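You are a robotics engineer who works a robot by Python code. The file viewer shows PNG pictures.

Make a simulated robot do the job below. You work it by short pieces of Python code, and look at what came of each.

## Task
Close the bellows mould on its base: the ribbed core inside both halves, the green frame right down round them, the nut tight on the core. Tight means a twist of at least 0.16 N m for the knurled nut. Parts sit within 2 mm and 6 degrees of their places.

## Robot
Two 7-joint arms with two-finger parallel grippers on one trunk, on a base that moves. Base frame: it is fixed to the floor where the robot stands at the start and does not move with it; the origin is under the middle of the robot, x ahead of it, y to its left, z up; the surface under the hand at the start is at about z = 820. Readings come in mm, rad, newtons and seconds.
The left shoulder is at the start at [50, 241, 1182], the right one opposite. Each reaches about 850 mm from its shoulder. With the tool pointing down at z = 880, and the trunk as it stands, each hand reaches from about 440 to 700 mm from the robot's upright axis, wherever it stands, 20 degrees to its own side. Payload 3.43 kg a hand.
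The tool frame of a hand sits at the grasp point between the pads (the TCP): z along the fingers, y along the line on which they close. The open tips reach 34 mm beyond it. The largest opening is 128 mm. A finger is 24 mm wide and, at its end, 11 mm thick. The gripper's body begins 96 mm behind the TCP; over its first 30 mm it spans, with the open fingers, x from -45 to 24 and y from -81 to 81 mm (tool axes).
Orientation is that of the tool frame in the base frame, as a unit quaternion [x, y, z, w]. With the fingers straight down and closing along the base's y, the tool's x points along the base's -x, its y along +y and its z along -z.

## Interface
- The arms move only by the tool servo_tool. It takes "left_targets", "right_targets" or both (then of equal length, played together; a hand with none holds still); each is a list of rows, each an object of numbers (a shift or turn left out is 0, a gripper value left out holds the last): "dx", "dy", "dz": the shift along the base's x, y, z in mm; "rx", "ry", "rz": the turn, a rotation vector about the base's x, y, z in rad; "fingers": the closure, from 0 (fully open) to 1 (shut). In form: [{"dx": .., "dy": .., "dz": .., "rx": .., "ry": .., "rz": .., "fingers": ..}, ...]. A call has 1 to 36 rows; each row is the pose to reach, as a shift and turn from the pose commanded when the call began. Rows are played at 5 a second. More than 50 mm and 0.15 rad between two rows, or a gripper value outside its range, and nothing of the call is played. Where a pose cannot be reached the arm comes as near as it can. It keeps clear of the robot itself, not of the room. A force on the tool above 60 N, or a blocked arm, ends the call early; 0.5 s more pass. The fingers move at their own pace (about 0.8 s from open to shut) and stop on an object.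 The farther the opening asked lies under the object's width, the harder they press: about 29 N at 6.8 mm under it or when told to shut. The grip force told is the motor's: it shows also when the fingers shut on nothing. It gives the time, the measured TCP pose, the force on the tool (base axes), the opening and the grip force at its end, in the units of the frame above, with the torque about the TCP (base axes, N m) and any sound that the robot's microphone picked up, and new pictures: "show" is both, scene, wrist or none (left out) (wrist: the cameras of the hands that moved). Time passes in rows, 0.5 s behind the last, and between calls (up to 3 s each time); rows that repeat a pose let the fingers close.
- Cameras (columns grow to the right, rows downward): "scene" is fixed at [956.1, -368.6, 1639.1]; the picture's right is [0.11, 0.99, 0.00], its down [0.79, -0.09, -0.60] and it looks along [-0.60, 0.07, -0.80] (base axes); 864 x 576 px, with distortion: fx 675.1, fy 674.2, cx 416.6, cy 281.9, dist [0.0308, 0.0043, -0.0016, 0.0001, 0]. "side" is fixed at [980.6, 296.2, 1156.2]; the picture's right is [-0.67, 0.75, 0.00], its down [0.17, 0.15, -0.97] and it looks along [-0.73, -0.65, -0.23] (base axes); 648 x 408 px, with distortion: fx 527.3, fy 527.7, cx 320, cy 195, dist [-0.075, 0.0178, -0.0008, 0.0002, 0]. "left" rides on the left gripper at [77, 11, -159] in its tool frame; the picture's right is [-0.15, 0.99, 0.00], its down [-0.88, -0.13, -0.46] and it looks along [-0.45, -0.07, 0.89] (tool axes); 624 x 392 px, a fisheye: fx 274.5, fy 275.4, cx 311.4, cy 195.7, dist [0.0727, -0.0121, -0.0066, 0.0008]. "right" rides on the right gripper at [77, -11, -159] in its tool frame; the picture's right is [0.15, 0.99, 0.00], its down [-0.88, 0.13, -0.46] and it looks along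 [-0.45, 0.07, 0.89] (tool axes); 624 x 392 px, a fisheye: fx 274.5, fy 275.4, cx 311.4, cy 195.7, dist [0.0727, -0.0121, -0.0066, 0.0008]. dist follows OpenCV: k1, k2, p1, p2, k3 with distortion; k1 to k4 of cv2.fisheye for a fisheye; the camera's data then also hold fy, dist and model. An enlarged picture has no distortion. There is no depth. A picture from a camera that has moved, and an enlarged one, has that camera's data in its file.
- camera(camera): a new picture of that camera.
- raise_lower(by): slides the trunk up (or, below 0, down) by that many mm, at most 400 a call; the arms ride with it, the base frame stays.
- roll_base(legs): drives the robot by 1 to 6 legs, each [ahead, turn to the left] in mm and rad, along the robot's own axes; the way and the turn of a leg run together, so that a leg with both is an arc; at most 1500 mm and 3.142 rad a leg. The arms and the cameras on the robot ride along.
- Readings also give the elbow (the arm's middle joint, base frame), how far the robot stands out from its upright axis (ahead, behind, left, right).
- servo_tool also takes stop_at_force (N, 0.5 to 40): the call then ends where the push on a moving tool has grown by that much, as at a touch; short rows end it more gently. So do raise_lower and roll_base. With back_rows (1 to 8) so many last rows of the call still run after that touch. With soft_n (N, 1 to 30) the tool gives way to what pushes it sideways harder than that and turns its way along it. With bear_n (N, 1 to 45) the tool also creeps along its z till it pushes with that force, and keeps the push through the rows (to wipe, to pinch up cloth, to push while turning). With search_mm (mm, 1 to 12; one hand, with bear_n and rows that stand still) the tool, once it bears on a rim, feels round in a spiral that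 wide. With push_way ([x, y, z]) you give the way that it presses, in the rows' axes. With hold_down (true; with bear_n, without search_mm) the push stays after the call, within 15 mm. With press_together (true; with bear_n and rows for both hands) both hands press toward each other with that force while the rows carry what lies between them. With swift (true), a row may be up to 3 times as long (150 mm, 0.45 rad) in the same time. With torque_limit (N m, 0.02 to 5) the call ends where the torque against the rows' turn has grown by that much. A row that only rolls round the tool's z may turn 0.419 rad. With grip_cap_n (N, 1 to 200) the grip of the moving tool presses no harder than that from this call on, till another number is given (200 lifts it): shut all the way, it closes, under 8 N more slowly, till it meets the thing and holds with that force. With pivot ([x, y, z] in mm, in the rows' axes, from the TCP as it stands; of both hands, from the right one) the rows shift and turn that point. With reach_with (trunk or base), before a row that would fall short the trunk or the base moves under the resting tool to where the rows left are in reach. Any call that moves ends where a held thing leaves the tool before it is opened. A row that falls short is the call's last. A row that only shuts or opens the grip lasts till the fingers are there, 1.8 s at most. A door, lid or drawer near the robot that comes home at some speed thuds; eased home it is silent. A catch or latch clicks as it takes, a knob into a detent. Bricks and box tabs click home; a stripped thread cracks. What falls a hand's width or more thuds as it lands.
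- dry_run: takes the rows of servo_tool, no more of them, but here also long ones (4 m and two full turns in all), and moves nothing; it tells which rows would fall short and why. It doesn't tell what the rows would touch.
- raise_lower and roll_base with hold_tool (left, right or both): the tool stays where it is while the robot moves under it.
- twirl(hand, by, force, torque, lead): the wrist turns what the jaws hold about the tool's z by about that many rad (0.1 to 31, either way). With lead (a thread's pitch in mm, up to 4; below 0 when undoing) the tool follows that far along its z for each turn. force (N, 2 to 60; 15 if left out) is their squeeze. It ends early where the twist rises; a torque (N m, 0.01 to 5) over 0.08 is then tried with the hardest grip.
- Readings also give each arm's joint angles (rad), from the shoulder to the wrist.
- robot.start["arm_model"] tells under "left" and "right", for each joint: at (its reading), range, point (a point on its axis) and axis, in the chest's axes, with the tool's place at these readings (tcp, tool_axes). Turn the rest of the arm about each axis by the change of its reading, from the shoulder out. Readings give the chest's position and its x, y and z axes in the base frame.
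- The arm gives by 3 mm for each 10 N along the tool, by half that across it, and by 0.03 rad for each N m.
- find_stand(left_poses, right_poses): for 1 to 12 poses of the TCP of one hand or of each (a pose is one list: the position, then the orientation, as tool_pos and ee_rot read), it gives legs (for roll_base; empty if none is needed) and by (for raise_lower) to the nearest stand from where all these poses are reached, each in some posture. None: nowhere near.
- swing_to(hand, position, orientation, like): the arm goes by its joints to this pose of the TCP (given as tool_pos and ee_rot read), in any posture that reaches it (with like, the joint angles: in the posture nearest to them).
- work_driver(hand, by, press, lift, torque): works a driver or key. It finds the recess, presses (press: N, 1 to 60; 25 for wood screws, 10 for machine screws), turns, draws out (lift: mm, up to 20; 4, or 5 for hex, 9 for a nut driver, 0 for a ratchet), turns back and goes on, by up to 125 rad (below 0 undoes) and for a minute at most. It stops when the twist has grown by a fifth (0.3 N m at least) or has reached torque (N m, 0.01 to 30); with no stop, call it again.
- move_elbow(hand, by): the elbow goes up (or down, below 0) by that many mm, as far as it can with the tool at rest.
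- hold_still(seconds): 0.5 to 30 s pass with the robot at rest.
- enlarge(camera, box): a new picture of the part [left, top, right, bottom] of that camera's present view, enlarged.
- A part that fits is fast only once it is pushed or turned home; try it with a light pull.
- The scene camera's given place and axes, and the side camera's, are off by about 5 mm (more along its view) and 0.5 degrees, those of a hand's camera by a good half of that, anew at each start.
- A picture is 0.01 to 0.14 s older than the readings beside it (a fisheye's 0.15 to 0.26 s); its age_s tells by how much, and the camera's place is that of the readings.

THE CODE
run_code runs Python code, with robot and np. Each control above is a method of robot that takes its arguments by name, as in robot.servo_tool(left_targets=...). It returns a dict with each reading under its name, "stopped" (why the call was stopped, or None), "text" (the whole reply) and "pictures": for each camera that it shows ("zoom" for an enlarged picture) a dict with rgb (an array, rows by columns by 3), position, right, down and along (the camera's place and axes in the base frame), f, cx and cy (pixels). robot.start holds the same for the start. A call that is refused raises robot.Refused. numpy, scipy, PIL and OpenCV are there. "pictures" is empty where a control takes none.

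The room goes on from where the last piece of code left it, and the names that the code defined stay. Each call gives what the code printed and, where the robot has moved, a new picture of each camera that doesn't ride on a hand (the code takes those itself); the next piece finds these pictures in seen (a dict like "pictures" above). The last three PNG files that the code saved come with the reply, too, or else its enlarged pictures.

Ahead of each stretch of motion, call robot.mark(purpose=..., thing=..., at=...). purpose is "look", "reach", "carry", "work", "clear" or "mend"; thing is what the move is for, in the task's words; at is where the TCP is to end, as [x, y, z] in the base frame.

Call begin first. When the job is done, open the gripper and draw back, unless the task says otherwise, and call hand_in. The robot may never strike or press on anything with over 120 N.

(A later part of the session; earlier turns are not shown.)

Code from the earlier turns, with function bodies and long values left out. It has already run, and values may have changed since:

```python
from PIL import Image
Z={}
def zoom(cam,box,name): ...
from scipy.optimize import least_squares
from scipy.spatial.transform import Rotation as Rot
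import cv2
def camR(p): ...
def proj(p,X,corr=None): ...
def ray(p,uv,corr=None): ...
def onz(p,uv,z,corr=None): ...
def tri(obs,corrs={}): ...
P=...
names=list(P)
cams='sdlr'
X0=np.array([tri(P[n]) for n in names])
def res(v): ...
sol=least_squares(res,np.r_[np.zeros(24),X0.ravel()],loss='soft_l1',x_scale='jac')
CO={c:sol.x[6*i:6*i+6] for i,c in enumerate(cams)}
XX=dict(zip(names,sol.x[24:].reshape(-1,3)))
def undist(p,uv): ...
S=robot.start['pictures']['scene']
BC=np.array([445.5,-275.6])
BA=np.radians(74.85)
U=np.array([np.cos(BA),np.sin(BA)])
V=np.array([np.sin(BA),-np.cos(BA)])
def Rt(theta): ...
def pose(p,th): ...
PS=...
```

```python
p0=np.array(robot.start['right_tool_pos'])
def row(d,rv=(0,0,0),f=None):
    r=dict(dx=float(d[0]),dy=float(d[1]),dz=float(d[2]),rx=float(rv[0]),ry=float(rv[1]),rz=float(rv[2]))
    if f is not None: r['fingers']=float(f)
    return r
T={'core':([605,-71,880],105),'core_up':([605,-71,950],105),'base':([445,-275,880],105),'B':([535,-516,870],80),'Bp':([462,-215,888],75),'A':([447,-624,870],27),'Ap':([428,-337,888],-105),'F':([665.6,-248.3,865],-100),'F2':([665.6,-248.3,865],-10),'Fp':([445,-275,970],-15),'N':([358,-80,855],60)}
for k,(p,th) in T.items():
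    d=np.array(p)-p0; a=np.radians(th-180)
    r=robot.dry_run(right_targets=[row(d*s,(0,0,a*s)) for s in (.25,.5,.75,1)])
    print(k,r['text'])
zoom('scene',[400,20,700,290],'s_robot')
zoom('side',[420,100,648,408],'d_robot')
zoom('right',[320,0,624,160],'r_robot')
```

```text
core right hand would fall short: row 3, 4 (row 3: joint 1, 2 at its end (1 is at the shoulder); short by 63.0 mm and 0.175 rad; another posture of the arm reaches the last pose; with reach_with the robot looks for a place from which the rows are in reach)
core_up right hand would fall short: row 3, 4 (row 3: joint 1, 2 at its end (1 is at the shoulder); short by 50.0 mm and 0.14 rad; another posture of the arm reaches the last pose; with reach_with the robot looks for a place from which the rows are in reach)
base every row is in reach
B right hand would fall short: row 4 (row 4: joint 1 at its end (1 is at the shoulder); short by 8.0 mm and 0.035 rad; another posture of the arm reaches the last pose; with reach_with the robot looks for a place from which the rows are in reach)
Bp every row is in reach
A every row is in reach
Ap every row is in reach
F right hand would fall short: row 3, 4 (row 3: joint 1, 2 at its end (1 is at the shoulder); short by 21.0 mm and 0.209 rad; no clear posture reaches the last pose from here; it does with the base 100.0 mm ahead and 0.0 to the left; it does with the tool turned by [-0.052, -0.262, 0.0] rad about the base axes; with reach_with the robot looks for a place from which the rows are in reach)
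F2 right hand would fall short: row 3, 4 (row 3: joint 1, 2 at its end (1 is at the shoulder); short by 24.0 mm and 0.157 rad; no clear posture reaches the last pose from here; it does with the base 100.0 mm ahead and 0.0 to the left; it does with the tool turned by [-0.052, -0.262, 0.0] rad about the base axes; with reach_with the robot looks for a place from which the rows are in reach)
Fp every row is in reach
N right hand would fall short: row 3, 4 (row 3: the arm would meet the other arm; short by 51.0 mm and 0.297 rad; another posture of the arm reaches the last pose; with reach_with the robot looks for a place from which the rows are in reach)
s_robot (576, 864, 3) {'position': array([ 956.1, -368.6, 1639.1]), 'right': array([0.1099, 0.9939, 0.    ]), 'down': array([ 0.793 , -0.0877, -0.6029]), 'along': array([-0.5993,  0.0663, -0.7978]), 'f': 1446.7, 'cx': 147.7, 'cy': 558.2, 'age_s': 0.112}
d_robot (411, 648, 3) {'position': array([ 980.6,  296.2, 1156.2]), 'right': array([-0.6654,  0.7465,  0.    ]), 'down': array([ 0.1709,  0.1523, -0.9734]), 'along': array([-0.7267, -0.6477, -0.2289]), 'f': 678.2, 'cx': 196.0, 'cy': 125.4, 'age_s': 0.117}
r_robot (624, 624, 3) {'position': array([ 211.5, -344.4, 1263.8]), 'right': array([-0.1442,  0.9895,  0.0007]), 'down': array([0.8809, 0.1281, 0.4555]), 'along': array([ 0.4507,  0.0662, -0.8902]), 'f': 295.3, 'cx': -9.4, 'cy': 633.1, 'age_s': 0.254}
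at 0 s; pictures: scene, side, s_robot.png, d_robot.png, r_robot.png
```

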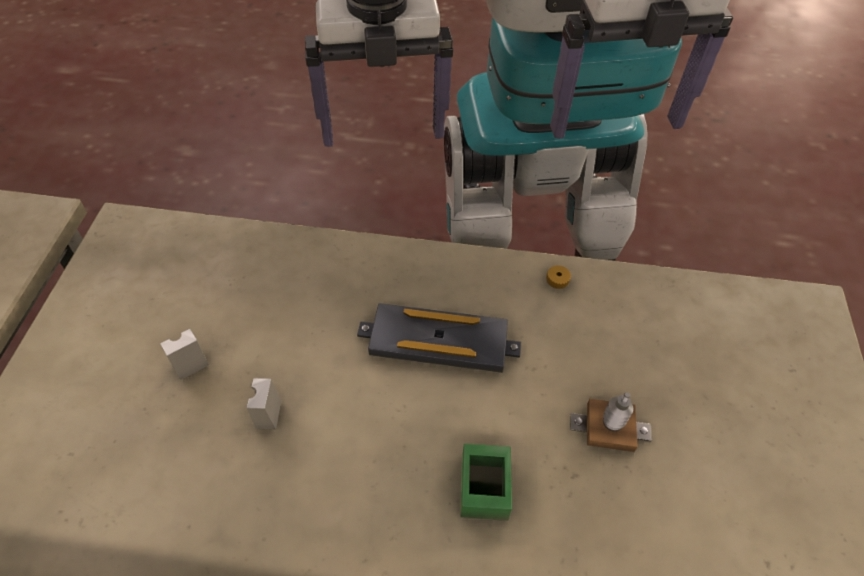

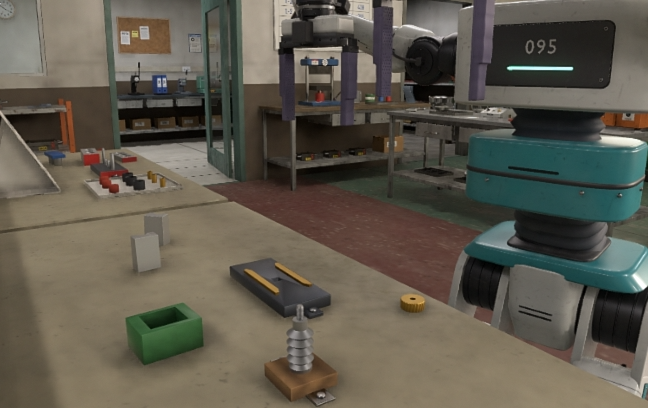

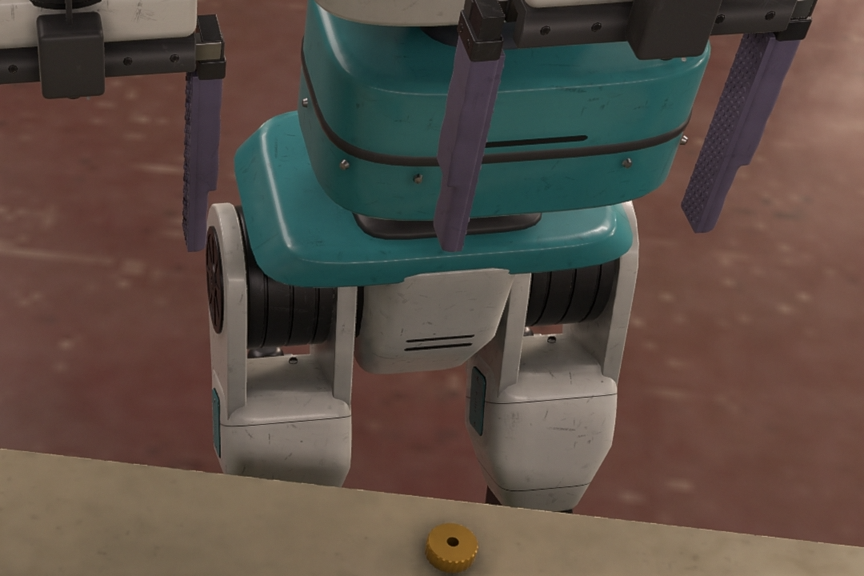

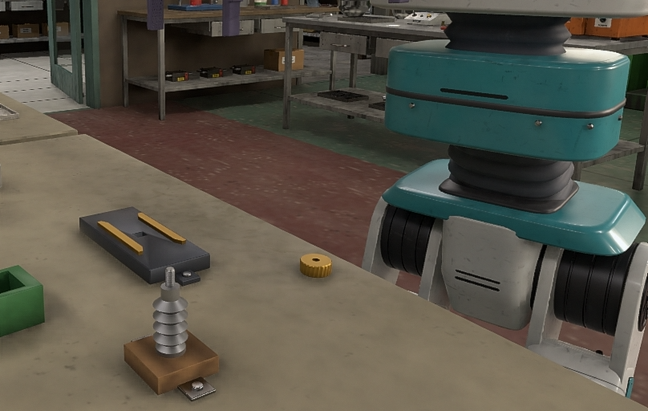

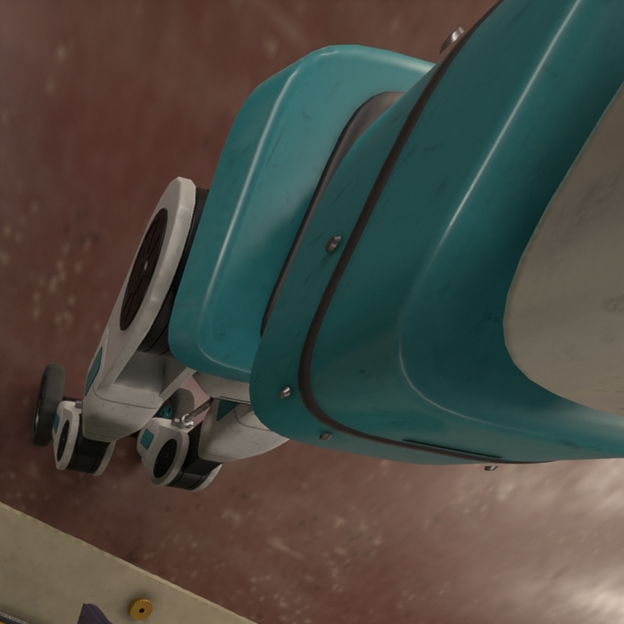

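```python
AM=robot.start['arm_model']
def fk(q,hand='right'):
    m=AM[hand]; R=np.eye(3); t=np.zeros(3); pts=[]
    for i in range(7):
        a=np.array(m['axis'][i]); a=a/np.linalg.norm(a); p=np.array(m['point'][i])
        pts.append(R@p+t)
        Ri=Rot.from_rotvec(a*(q[i]-m['at'][i])).as_matrix()
        t=t+R@(p-Ri@p); R=R@Ri
    A=np.array(m['tool_axes']).T
    return R@np.array(m['tcp'])+t, R@A, np.array(pts)
def ik(p,th,q0,chest,elz=None,hand='right'):
    rg=np.array(AM[hand]['range'])
    def r(q):
        x,R,pts=fk(q,hand)
        e=list(x+chest-p)+list(300*(Rot.from_matrix(R)*Rt(th).inv()).as_rotvec())
        if elz is not None: e.append(0.2*(pts[3,2]-elz))
        return np.r_[e,0.01*(q-q0)]
    s=least_squares(r,np.clip(q0,rg[:,0]+1e-3,rg[:,1]-1e-3),bounds=(rg[:,0],rg[:,1]))
    return s.x,np.linalg.norm(s.fun[:6])
ch=np.array([80,0,1182.])
for elz in (0,60,110):
    print('elz',elz)
    for k,(p,th) in T.items():
        q,e=ik(np.array(p),th,np.array([1.9,0.3,1.5,1.3,1.0,1.7,-np.radians(th)*.8]),ch,elz)
        print(k,q.round(2),round(e,1),(fk(q)[2][3]+ch).round())
print(tri({'s_robot':(475,335),'d_robot':(500,281)},CO), tri({'s_robot':(585,138),'d_robot':(508,99)},CO))
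L=Z['left0']; Rr=Z['right0']
for z in (350,400,450): print(onz(L,undist(L,(277,26)),z).round(), onz(Rr,undist(Rr,(392,61)),z).round())
```

```text
elz 0
core [ 1.59 -0.4   2.57  0.36  0.63  1.46 -1.63] 79.4 [ 420. -130. 1171.]
core_up [ 1.71 -0.4   2.57  0.32  0.64  1.61 -1.62] 83.0 [ 419. -130. 1206.]
base [ 2.17 -0.4   2.57  2.04  1.22  0.8  -3.  ] 37.0 [ 378. -130. 1332.]
B [ 1.59 -0.06  1.84  1.38  1.5   1.31 -2.71] 0.0 [ 441. -241. 1182.]
Bp [ 2.16 -0.4   2.57  1.97  1.24  0.91 -2.46] 78.5 [ 380. -130. 1329.]
A [ 1.59  0.24  1.84  1.34  1.49  1.31 -2.04] 0.0 [ 426. -334. 1182.]
Ap [ 2.14 -0.4   2.44  2.16  1.38  0.81  0.39] 8.1 [ 383. -132. 1326.]
F [ 1.75 -0.4   2.26  1.07  1.09  1.13  1.25] 3.4 [ 419. -134. 1220.]
F2 [ 1.75 -0.4   2.26  1.07  1.09  1.13 -0.32] 3.3 [ 419. -134. 1220.]
Fp [ 2.46 -0.4   2.57  2.12  0.98  0.89 -0.8 ] 35.0 [ 325. -130. 1396.]
N [ 2.06 -0.4   2.57  2.46  1.79  1.1  -2.94] 190.4 [ 394. -130. 1303.]
elz 60
core [ 1.61 -0.4   2.57  0.39  0.64  1.44 -1.66] 79.5 [ 420. -130. 1176.]
core_up [ 1.73 -0.4   2.57  0.36  0.66  1.59 -1.64] 83.0 [ 419. -130. 1211.]
base [ 2.18 -0.4   2.57  2.05  1.22  0.8  -3.  ] 36.8 [ 377. -130. 1334.]
B [ 1.8   0.03  2.13  1.38  1.2   1.08 -2.65] 0.0 [ 434. -268. 1242.]
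Bp [ 2.17 -0.4   2.57  1.98  1.24  0.91 -2.47] 78.4 [ 379. -130. 1331.]
A [ 1.81  0.33  2.08  1.34  1.17  1.07 -1.98] 0.0 [ 411. -358. 1242.]
Ap [ 2.16 -0.4   2.46  2.17  1.37  0.79  0.4 ] 4.9 [ 380. -132. 1330.]
F [ 1.83 -0.35  2.45  1.1   0.91  1.04  1.29] 0.0 [ 420. -147. 1242.]
F2 [ 1.83 -0.35  2.45  1.09  0.91  1.04 -0.28] 0.0 [ 420. -147. 1242.]
Fp [ 2.47 -0.4   2.57  2.12  0.98  0.89 -0.8 ] 34.7 [ 324. -130. 1398.]
N [ 2.07 -0.4   2.57  2.46  1.78  1.1  -2.94] 190.4 [ 392. -130. 1306.]
elz 110
core [ 1.62 -0.4   2.57  0.42  0.65  1.43 -1.68] 79.6 [ 420. -130. 1180.]
core_up [ 1.74 -0.4   2.57  0.39  0.67  1.58 -1.66] 83.1 [ 418. -130. 1215.]
base [ 2.19 -0.4   2.57  2.05  1.22  0.81 -3.  ] 36.7 [ 376. -130. 1335.]
B [ 1.99  0.2   2.43  1.38  0.79  0.86 -2.47] 0.0 [ 411. -315. 1292.]
Bp [ 2.17 -0.4   2.57  1.99  1.24  0.91 -2.47] 78.3 [ 378. -130. 1332.]
A [ 2.05  0.49  2.33  1.34  0.71  0.85 -1.78] 0.0 [ 374. -399. 1292.]
Ap [ 2.18 -0.4   2.47  2.17  1.36  0.78  0.41] 2.3 [ 378. -132. 1334.]
F [ 1.87 -0.3   2.57  1.11  0.79  0.99  1.34] 1.6 [ 421. -159. 1254.]
F2 [ 1.87 -0.3   2.57  1.11  0.79  0.99 -0.23] 1.6 [ 421. -159. 1254.]
Fp [ 2.47 -0.4   2.57  2.12  0.98  0.89 -0.8 ] 34.6 [ 323. -130. 1399.]
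N [ 2.08 -0.4   2.57  2.46  1.77  1.09 -2.93] 190.4 [ 391. -130. 1309.]
[ 57.5338  32.1481 732.5087] [ 137.6543   41.6457 1001.3986]
[ 148. -147.  350.] [157. -90. 350.]
[ 155. -142.  400.] [ 160. -104.  400.]
[ 163. -137.  450.] [ 163. -118.  450.]
at 0 s; pictures: none, as the robot has not moved
```

```python
rng=np.random.default_rng(0); rg=np.array(AM['right']['range'])
for k,(p,th) in T.items():
    sols=[]
    for elz in (30,):
        for i in range(14):
            q,e=ik(np.array(p),th,rg[:,0]+rng.random(7)*(rg[:,1]-rg[:,0]),ch,elz)
            if e<.5 and not any(np.abs(q-s).max()<.2 for s in sols): sols.append(q)
    for q in sols: print(k,q.round(2),(fk(q)[2][3]+ch).round(),'margin',np.minimum(q-rg[:,0],rg[:,1]-q).min().round(2))
```

```text
core [ 1.7   0.24 -1.99  1.31 -1.34  1.23 -0.84] [ 434. -299. 1212.] margin 0.57
core [ 1.7   0.24 -1.99  1.31  1.8  -1.23  2.3 ] [ 434. -299. 1212.] margin 0.57
core_up [ 1.68  0.3  -1.73  1.33  1.7  -1.48  2.32] [ 430. -314. 1212.] margin 0.53
core_up [ 1.68  0.3  -1.73  1.33 -1.44  1.48 -0.82] [ 430. -314. 1212.] margin 0.53
base [ 1.83  1.1  -2.11  2.16  1.5  -1.25  2.35] [ 283. -510. 1212.] margin 0.36
base [ 1.83  1.1  -2.11  2.16 -1.64  1.25 -0.8 ] [ 283. -510. 1212.] margin 0.36
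B [ 1.91  1.2  -2.3   1.38  1.78 -1.2   1.85] [ 254. -525. 1212.] margin 0.26
B [-1.15  1.97  0.72  1.39  1.83 -1.16  1.84] [ 257. -522. 1222.] margin 0.0
B [ 1.69 -0.03  1.98  1.38  1.36  1.2  -2.69] [ 439. -251. 1212.] margin 0.31
B [ 1.91  1.2  -2.3   1.38 -1.36  1.2  -1.3 ] [ 254. -524. 1212.] margin 0.26
B [ 1.69 -0.03  1.98  1.38 -1.78 -1.2   0.45] [ 439. -251. 1212.] margin 0.38
Bp [ 1.76  0.9  -1.99  2.1  -1.61  1.28 -0.13] [ 335. -473. 1212.] margin 0.41
A [ 1.7   0.28  1.96  1.34 -1.8  -1.19  1.12] [ 422. -344. 1212.] margin 0.61
A [-0.64  1.72  0.22  1.34  1.8  -1.19  2.46] [ 176. -547. 1212.] margin 0.52
A [ 1.7   0.28  1.96  1.34  1.34  1.19 -2.02] [ 422. -344. 1212.] margin 0.61
Ap [-1.11  1.83  0.85  2.18 -1.63  1.28  2.67] [ 221. -537. 1212.] margin 0.04
Ap [ 2.03  1.31 -2.29  2.18  1.51 -1.28 -0.47] [ 221. -537. 1212.] margin 0.27
Ap [ 2.03  1.31 -2.29  2.18 -1.63  1.28  2.67] [ 221. -537. 1212.] margin 0.27
F [ 1.72  0.47 -2.18  1.1   1.96 -1.17 -0.89] [ 412. -367. 1212.] margin 0.39
F2 [ 1.72  0.47 -2.18  1.09  1.96 -1.17 -2.46] [ 412. -367. 1212.] margin 0.39
F2 [ 1.72  0.47 -2.18  1.09 -1.18  1.17  0.68] [ 412. -367. 1212.] margin 0.39
Fp [-1.15  2.    1.18  2.18 -1.44  1.47  1.26] [ 266. -516. 1234.] margin 0.0
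Fp [ 1.81  1.16 -1.76  2.18 -1.47  1.54  1.27] [ 268. -518. 1212.] margin 0.33
Fp [-1.15  2.    1.18  2.18  1.71 -1.47 -1.88] [ 266. -516. 1234.] margin 0.0
N [ 1.71  0.41 -2.05  2.27 -1.76  1.17  0.82] [ 420. -348. 1212.] margin 0.24
N [ 1.71  0.41 -2.05  2.27  1.39 -1.17 -2.32] [ 420. -348. 1212.] margin 0.24
at 0 s; pictures: none, as the robot has not moved
```

```python
ST={'r':robot.start}
def upd(r,show=True):
    ST['r']=r
    if show:
        keys=['t','stopped','right_tool_pos','right_contact_force','right_torque','right_grip_width','right_grasp_force','right_joint angles']
        print({k:(np.round(r[k],3).tolist() if k in r and k!='stopped' else r.get(k)) for k in keys}, 'theta/tilt',np.round(thtilt(r),2))
        extra=[l for l in r['text'].split('\n') if not l.startswith(('t:','left_','right_','trunk','robot x','stands','chest'))]
        if extra: print('   ',extra)
    return r
def cur(hand='right'):
    r=ST['r']; return np.array(r[hand+'_tool_pos'],float),Rot.from_quat(r[hand+'_ee_rot'])
def thtilt(r,hand='right'):
    M=Rot.from_quat(r[hand+'_ee_rot']).as_matrix()
    return np.degrees([np.arctan2(M[1,0],M[0,0]),M[0,2],M[1,2]])
robot.mark(purpose='reach',thing='ribbed core',at=[605,-71,885])
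r=upd(robot.roll_base(legs=[[80,0]]))
print(r['text'])
pl,Rl=cur('left'); d=np.array([430,200,1080])-pl
n=10; ss=[(1-np.cos(np.pi*(i+1)/n))/2 for i in range(n)]
Lrows=[row(d*s,(0,0,np.radians(-12)*s)) for s in ss]
print(robot.dry_run(left_targets=Lrows)['text'])
ch=np.array(r['chest position'])
for elz in (-20,-60):
  for k,(p,th) in T.items():
    q,e=ik(np.array(p),th,np.array([1.4,0.5,-1.5,1.5,-1.5,1.5,1-np.radians(th)]),ch,elz)
    print(elz,k,q.round(2),round(e,1),(fk(q)[2][3]+ch).round())
```

```text
{'t': 1.4, 'stopped': None, 'right_tool_pos': [368.7, -331.8, 1103.1], 'right_contact_force': [-0.8, 0.7, 0.5], 'right_torque': [0.0, 0.0, -0.03], 'right_grip_width': 128.1, 'right_grasp_force': 0.1, 'right_joint angles': [-0.073, 1.868, 0.557, 2.244, -1.037, 1.735, -2.327]} theta/tilt [179.89   0.     0.  ]
t: 1.4
left_tool_pos: [445.2, -65.9, 1157.6]
left_ee_rot: [-0.001, 1.0, -0.001, 0.0]
left_contact_force: [-1.1, 1.1, 0.4]
left_torque: [-0.01, 0.03, 0.05]
left_grip_width: 127.9
left_grasp_force: 0.0
left_joint angles: [2.11, 0.016, -1.51, 1.417, -1.044, 1.71, -1.686]
left_elbow: [392.8, 226.7, 1342.3]
right_tool_pos: [368.7, -331.8, 1103.1]
right_ee_rot: [0.001, 1.0, 0.0, 0.0]
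right_contact_force: [-0.8, 0.7, 0.5]
right_torque: [0.0, 0.0, -0.03]
right_grip_width: 128.1
right_grasp_force: 0.1
right_joint angles: [-0.073, 1.868, 0.557, 2.244, -1.037, 1.735, -2.327]
right_elbow: [151.1, -536.4, 1282.1]
trunk travel left (down, up): [-353.0, 48.0]
robot x, y, heading: [81.6, -2.3, 0.003]
stands out: [412.0, 280.0, 294.0, 605.0]
chest position: [78.4, 1.3, 1181.8]
chest axes: [[1.0, 0.0015, -0.0005], [-0.0015, 1.0, 0.0], [0.0005, 0.0, 1.0]]
every row is in reach
-20 core [ 1.51  0.3  -1.7   1.3  -1.59  1.42 -0.82] 0.0 [ 430. -311. 1162.]
-20 core_up [ 1.5   0.3  -1.44  1.32 -1.67  1.66 -0.82] 0.0 [ 429. -314. 1162.]
-20 base [ 1.44  1.15 -1.66  2.15 -1.73  1.43 -0.82] 0.0 [ 270. -515. 1162.]
-20 B [ 1.4   1.26 -1.58  1.37 -1.59  1.38 -1.28] 0.0 [ 240. -529. 1162.]
-20 Bp [ 1.48  0.95 -1.66  2.09 -1.7   1.45 -0.15] 0.0 [ 325. -480. 1162.]
-20 A [ 0.69  1.5  -0.87  1.33 -1.58  1.38 -0.66] 0.0 [ 161. -548. 1162.]
-20 Ap [ 1.31  1.37 -1.49  2.17 -1.72  1.45  2.64] 0.0 [ 209. -539. 1162.]
-20 F [ 1.51  0.54 -1.75  1.08 -1.52  1.36  2.29] 0.0 [ 404. -383. 1162.]
-20 F2 [ 1.51  0.54 -1.75  1.08 -1.52  1.36  0.72] 0.0 [ 404. -383. 1162.]
-20 Fp [ 1.39  1.15 -1.28  2.17 -1.56  1.72  1.27] 0.0 [ 270. -516. 1162.]
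-20 N [ 1.52  0.48 -1.88  2.27 -1.82  1.35  0.77] 0.0 [ 411. -367. 1162.]
-60 core [ 1.36  0.3  -1.46  1.3  -1.77  1.57 -0.84] 0.0 [ 425. -311. 1122.]
-60 core_up [ 1.35  0.27 -1.21  1.32 -1.86  1.81 -0.85] 0.0 [ 426. -304. 1122.]
-60 base [ 1.11  1.14 -1.28  2.15 -1.8   1.57 -0.85] 0.0 [ 262. -514. 1122.]
-60 B [ 0.97  1.22 -1.    1.37 -1.76  1.53 -1.3 ] 0.0 [ 235. -525. 1122.]
-60 Bp [ 1.25  0.94 -1.39  2.09 -1.78  1.59 -0.17] 0.0 [ 318. -479. 1122.]
-60 A [ 0.16  1.37 -0.15  1.33 -1.76  1.53 -0.68] 0.0 [ 158. -543. 1122.]
-60 Ap [ 0.75  1.31 -0.87  2.17 -1.78  1.59  2.62] 0.0 [ 202. -536. 1122.]
-60 F [ 1.34  0.54 -1.41  1.08 -1.76  1.51  2.28] 0.0 [ 397. -383. 1122.]
-60 F2 [ 1.34  0.54 -1.41  1.08 -1.76  1.51  0.71] 0.0 [ 398. -383. 1122.]
-60 Fp [ 1.11  1.09 -0.94  2.17 -1.63  1.86  1.27] 0.0 [ 274. -508. 1122.]
-60 N [ 1.37  0.52 -1.73  2.27 -1.88  1.49  0.73] 0.0 [ 401. -376. 1122.]
at 1 s; pictures: scene, side
```

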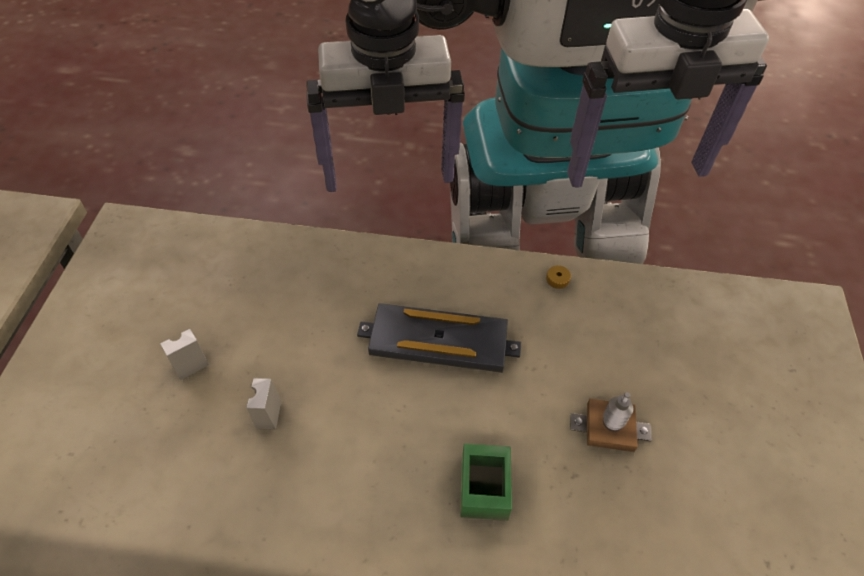

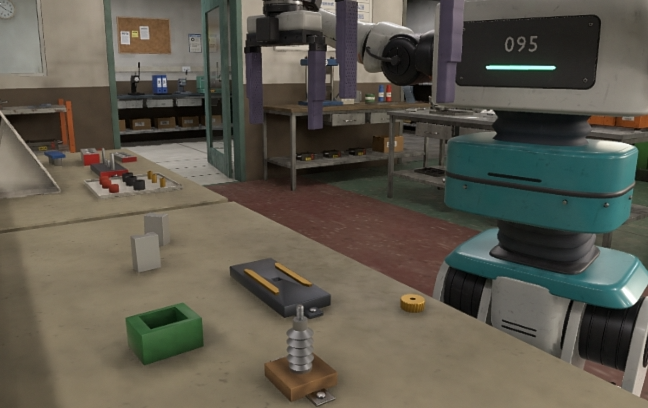

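```python
LOG={}
def zoomat(cam,X,half,name,save=True):
    p=robot.camera(camera=cam)['pictures'][cam]
    R=camR(p); Y=(np.array(X,float)-p['position'])@R
    K=np.array([[p['f'],0,p['cx']],[0,p['fy'],p['cy']],[0,0,1]])
    if p['model']=='radial': uv=cv2.projectPoints(Y.reshape(1,1,3),np.zeros(3),np.zeros(3),K,p['dist'])[0][0,0]
    else: uv=cv2.fisheye.projectPoints(Y.reshape(1,1,3),np.zeros(3),np.zeros(3),K,p['dist'])[0][0,0]
    H,W=p['rgb'].shape[:2]
    asp=W/H if p['model']=='radial' else 1
    hx,hy=half*asp,half
    u=np.clip(uv[0],hx,W-hx); v=np.clip(uv[1],hy,H-hy)
    r=robot.enlarge(camera=cam,box=[int(u-hx),int(v-hy),int(u+hx),int(v+hy)])
    z=r['pictures']['zoom']; Z[name]=z; LOG[name]={k:v for k,v in ST['r'].items() if k not in('pictures','text')}
    if save: Image.fromarray(z['rgb']).save(name+'.png')
    return z
zoomat('right',[445,-275,836],70,'r_base1')
zoomat('right',[445,-625,850],25,'r_halfA1')
zoomat('left',[665,-248,840],32,'l_frame1')
q0=np.array(ST['r']['right_joint angles'])
q1,e=ik(np.array([605,-71,970]),74.85,np.array([1.5,.3,-1.44,1.32,-1.67,1.66,-.3]),ch,-15)
print(q1,e)
for s in np.linspace(0,1,11):
    x,R,pts=fk(q0+(q1-q0)*s); print(s.round(1),(x+ch).round(),R[:,2].round(2),(pts[3]+ch).round())
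for n in ['r_base','r_base1','r_halfA1']:
    L_=LOG.get(n,robot.start); Rr_=Rot.from_quat(L_['right_ee_rot'])
    print(n,Z[n]['position'],Rr_.inv().apply(Z[n]['position']-np.array(L_['right_tool_pos'])), L_['right_tool_pos'],L_['right_ee_rot'],L_['right_joint angles'])
```

```text
[ 1.5097  0.2987 -1.3955  1.3206 -1.6671  1.7083 -0.2962] 3.67409848866644e-08
0.0 [ 368. -331. 1104.] [ 0. -0. -1.] [ 153. -533. 1281.]
0.1 [ 390. -351. 1092.] [ 0.04  0.15 -0.99] [ 143. -546. 1234.]
0.2 [ 414. -360. 1071.] [ 0.06  0.29 -0.96] [ 148. -550. 1185.]
0.3 [ 441. -353. 1044.] [ 0.06  0.4  -0.91] [ 168. -545. 1140.]
0.4 [ 471. -328. 1016.] [ 0.04  0.49 -0.87] [ 201. -532. 1103.]
0.5 [ 500. -289.  993.] [-0.02  0.53 -0.85] [ 242. -510. 1079.]
0.6 [ 527. -239.  976.] [-0.08  0.53 -0.84] [ 289. -481. 1069.]
0.7 [ 549. -186.  965.] [-0.13  0.47 -0.87] [ 335. -445. 1075.]
0.8 [ 566. -136.  960.] [-0.14  0.36 -0.92] [ 377. -404. 1095.]
0.9 [584. -97. 961.] [-0.11  0.2  -0.97] [ 410. -360. 1126.]
1.0 [605. -71. 970.] [ 0.  0. -1.] [ 430. -312. 1167.]
r_base [ 211.5 -344.4 1263.8] [  76.9772  -11.454  -158.5   ] [288.5, -333.1, 1105.3] [0.001, 1.0, 0.0, 0.0] [-0.073, 1.868, 0.557, 2.244, -1.037, 1.735, -2.327]
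r_base1 [ 292.7 -344.  1263.2] [  75.9754  -12.352  -160.1   ] [368.7, -331.8, 1103.1] [0.001, 1.0, 0.0, 0.0] [-0.073, 1.868, 0.557, 2.244, -1.037, 1.735, -2.327]
r_halfA1 [ 292.7 -344.  1263.2] [  75.9754  -12.352  -160.1   ] [368.7, -331.8, 1103.1] [0.001, 1.0, 0.0, 0.0] [-0.073, 1.868, 0.557, 2.244, -1.037, 1.735, -2.327]
at 1 s; pictures: r_base1.png, r_halfA1.png, l_frame1.png
```

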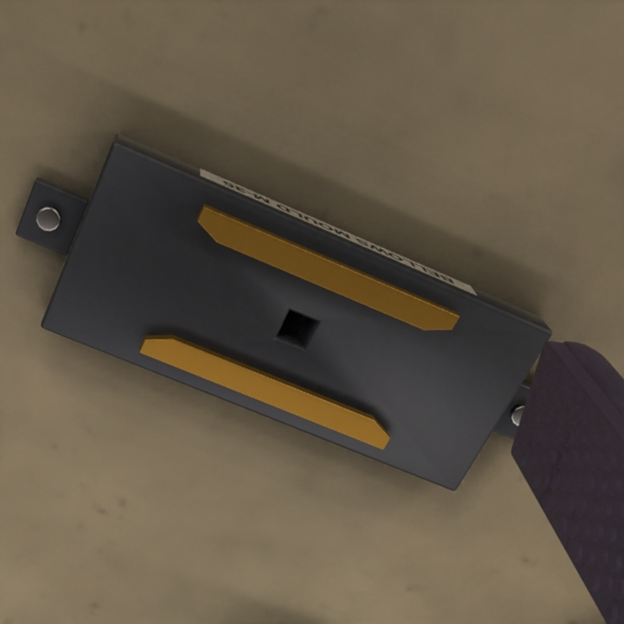

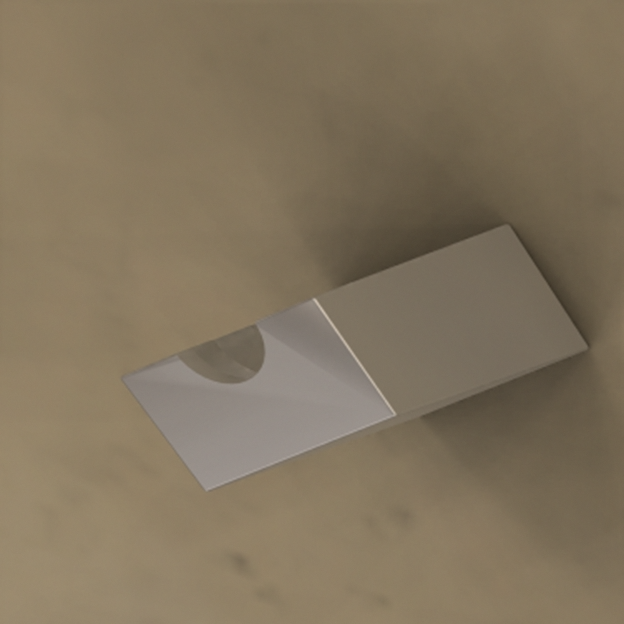

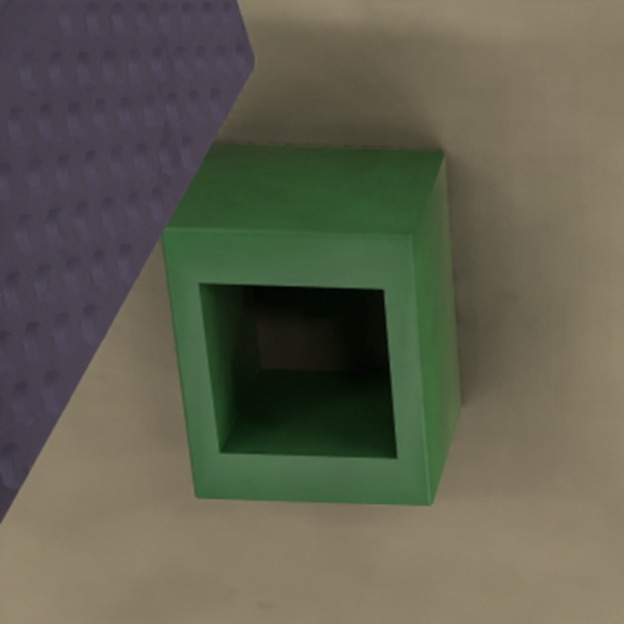

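```python
robot.mark(purpose='clear',thing='left hand out of the way of the core and nut',at=[430,200,1080])
r=upd(robot.servo_tool(left_targets=Lrows))
print(r['left_tool_pos'],r['left_elbow'])
q1,e=ik(np.array([605,-71,985]),74.85,np.array([1.5,.3,-1.44,1.32,-1.67,1.66,-.3]),ch,-15)
robot.mark(purpose='reach',thing='ribbed core',at=[605,-71,885])
r=upd(robot.swing_to(hand='right',position=[605,-71,985],orientation=[float(a) for a in Rt(74.85).as_quat()],like=[float(a) for a in q1]))
print(r['text'])
zoomat('right',[605,-71,870],50,'r_core2')
zoomat('side',[605,-71,930],100,'d_core2')
p=robot.camera(camera='right')['pictures']['right']; Z['right2']=p; Image.fromarray(p['rgb']).resize((1248,784),Image.LANCZOS).save('right2.png')
print(p['position'])
```

```text
{'t': 3.8, 'stopped': None, 'right_tool_pos': [368.8, -331.8, 1103.3], 'right_contact_force': [-1.4, -0.1, 0.1], 'right_torque': [-0.02, 0.01, 0.0], 'right_grip_width': 128.1, 'right_grasp_force': 0.0, 'right_joint angles': [-0.075, 1.866, 0.555, 2.246, -1.038, 1.733, -2.327]} theta/tilt [179.89   0.     0.  ]
    ["left joints allow a turn about the tool's z of: [0.873, -5.411]"]
[432.8, 199.4, 1082.0] [321.8, 469.8, 1260.5]
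{'t': 7.4, 'stopped': None, 'right_tool_pos': [605.4, -70.6, 984.8], 'right_contact_force': [1.0, 0.3, 0.9], 'right_torque': [0.0, 0.01, 0.0], 'right_grip_width': 128.1, 'right_grasp_force': 0.0, 'right_joint angles': [1.506, 0.288, -1.342, 1.312, -1.684, 1.761, -0.298]} theta/tilt [74.79 -0.18 -0.14]
t: 7.4
left_tool_pos: [433.0, 199.3, 1082.0]
left_ee_rot: [0.104, 0.995, 0.0, -0.001]
left_contact_force: [0.3, 1.1, -0.7]
left_torque: [-0.03, 0.0, -0.02]
left_grip_width: 127.9
left_grasp_force: 0.1
left_joint angles: [1.95, 0.901, -1.525, 2.108, -1.189, 1.742, -2.105]
left_elbow: [321.7, 470.9, 1259.8]
right_tool_pos: [605.4, -70.6, 984.8]
right_ee_rot: [0.794, 0.607, -0.002, 0.0]
right_contact_force: [1.0, 0.3, 0.9]
right_torque: [0.0, 0.01, 0.0]
right_grip_width: 128.1
right_grasp_force: 0.0
right_joint angles: [1.506, 0.288, -1.342, 1.312, -1.684, 1.761, -0.298]
right_elbow: [430.9, -308.0, 1167.7]
trunk travel left (down, up): [-353.0, 48.0]
robot x, y, heading: [82.1, -2.3, 0.003]
stands out: [608.0, 280.0, 531.0, 379.0]
chest position: [79.8, -0.1, 1183.6]
chest axes: [[1.0, 0.0014, -0.0001], [-0.0014, 1.0, -0.0001], [0.0001, 0.0001, 1.0]]
[ 616.8    6.7 1145. ]
at 7 s; pictures: scene, side, r_core2.png, d_core2.png, right2.png
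```

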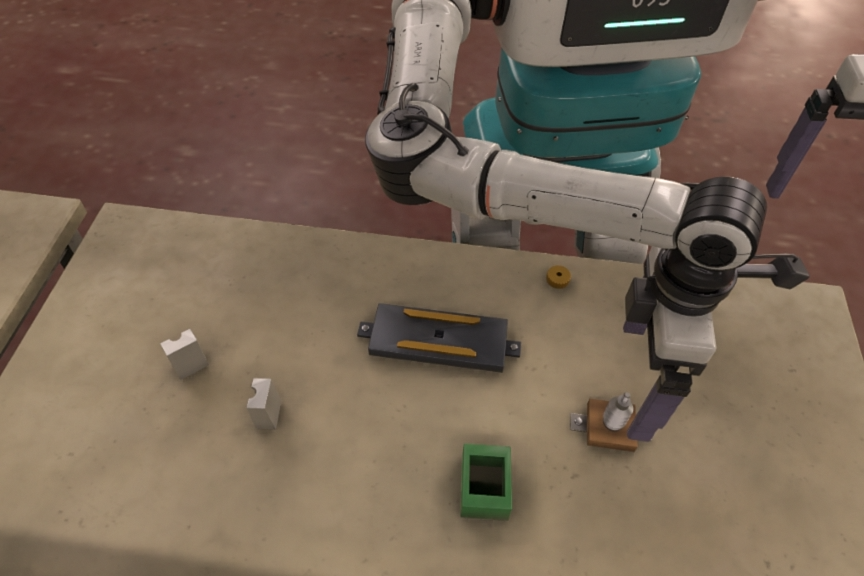

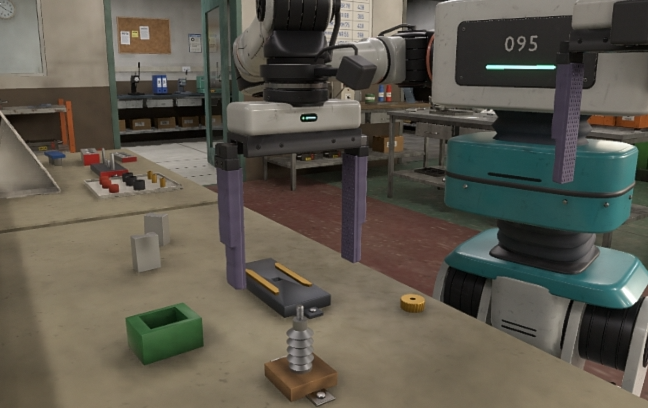

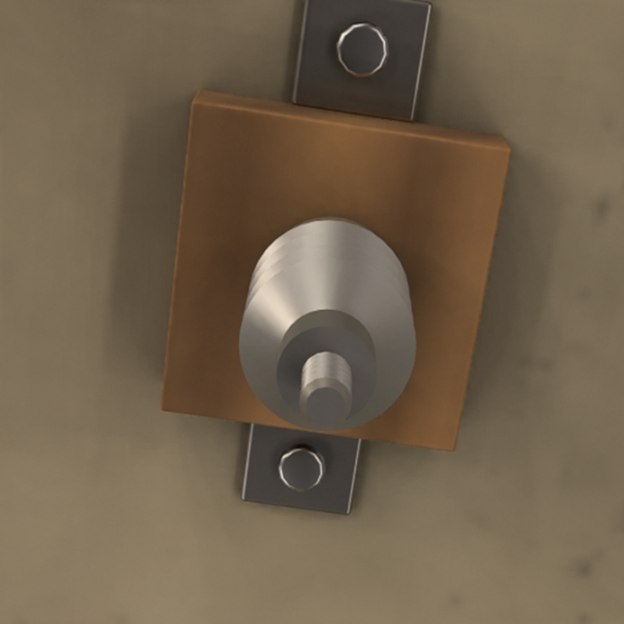

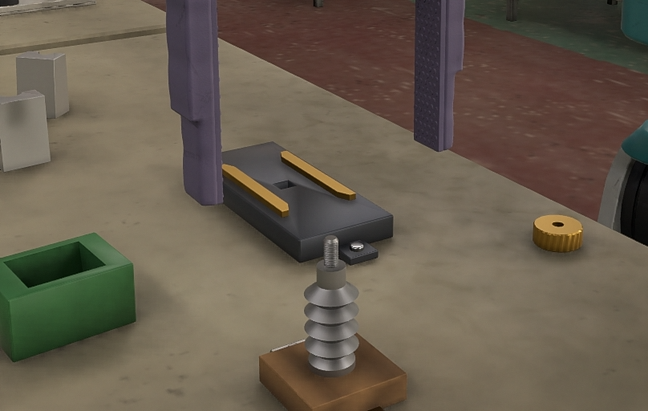

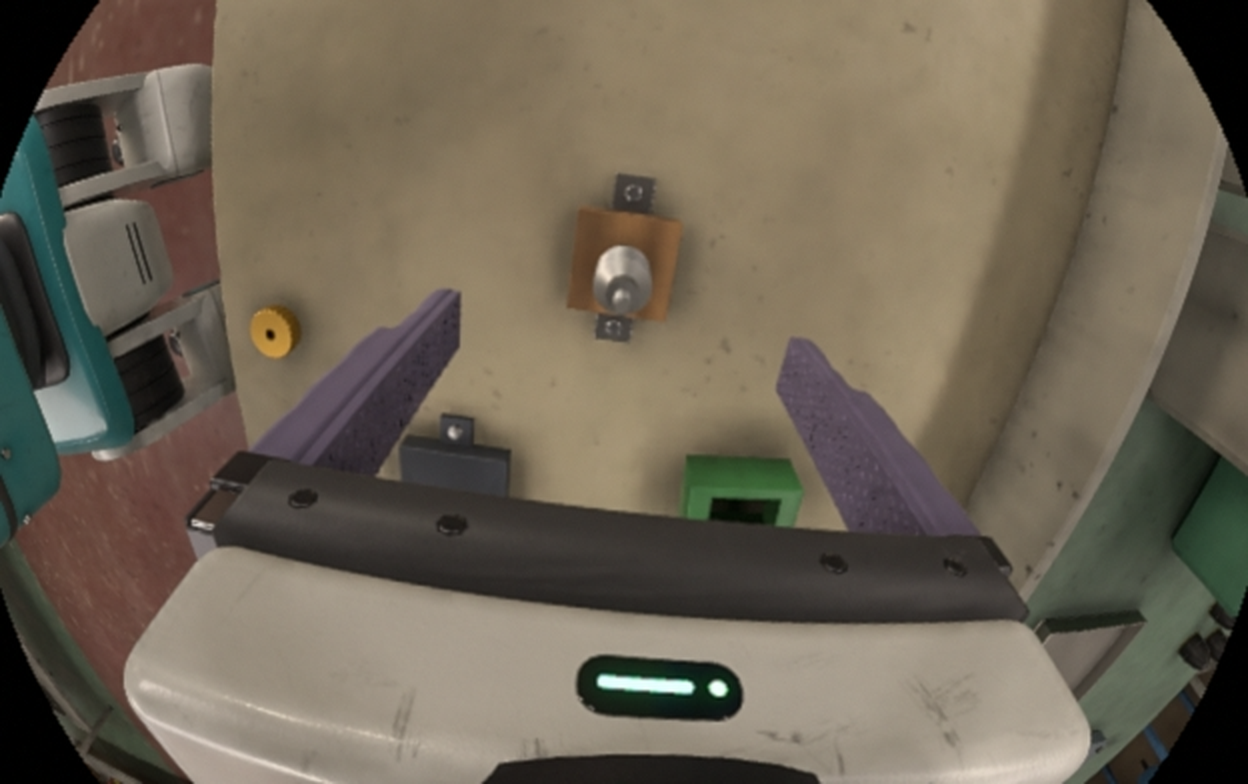

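```python
zoomat('right',[358,-80,830],25,'r_nut2')
zoomat('right',[665,-220,840],40,'r_frame2')
zoomat('right',[470,-185,830],40,'r_base2')
```

```text
at 7 s; pictures: r_nut2.png, r_frame2.png, r_base2.png
```

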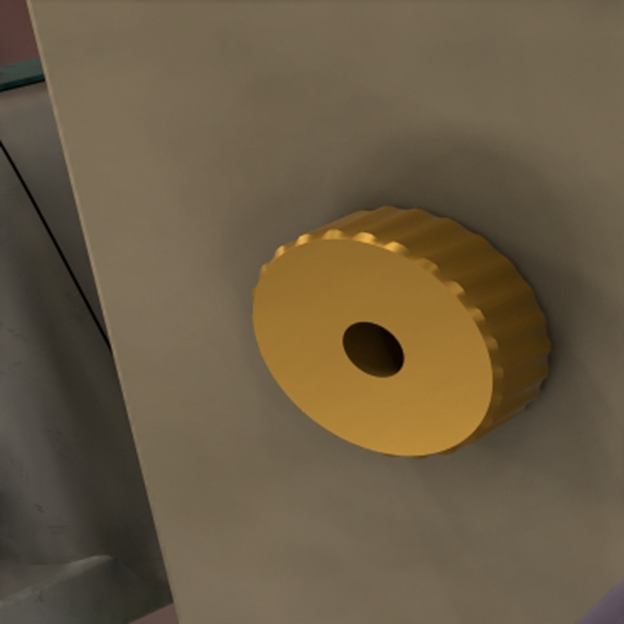

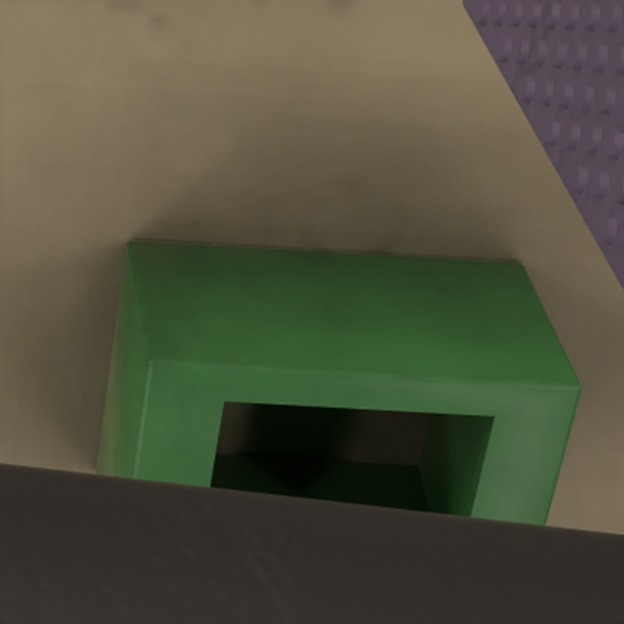

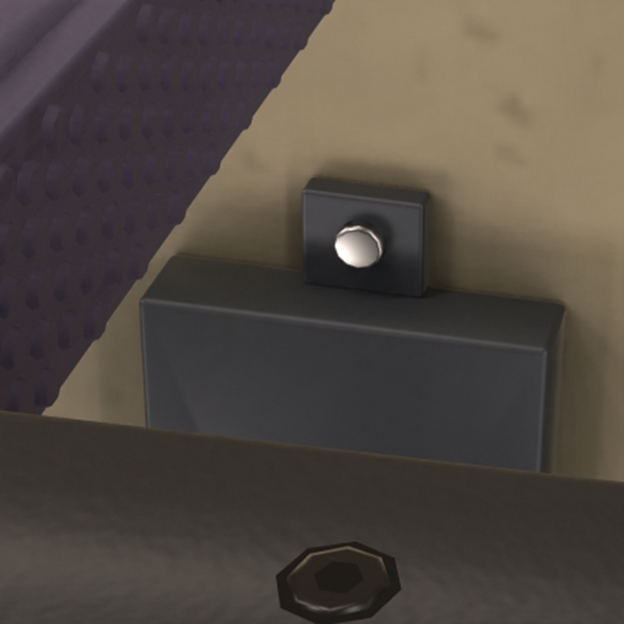

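```python
zoomat('left',[445,-275,836],30,'l_base2')
p,R=cur()
zoomat('right',p+R.apply([0,-64,20]),35,'r_fingm2')
zoomat('right',p+R.apply([0,64,20]),35,'r_fingp2')
```

```text
at 7 s; pictures: l_base2.png, r_fingm2.png, r_fingp2.png
```

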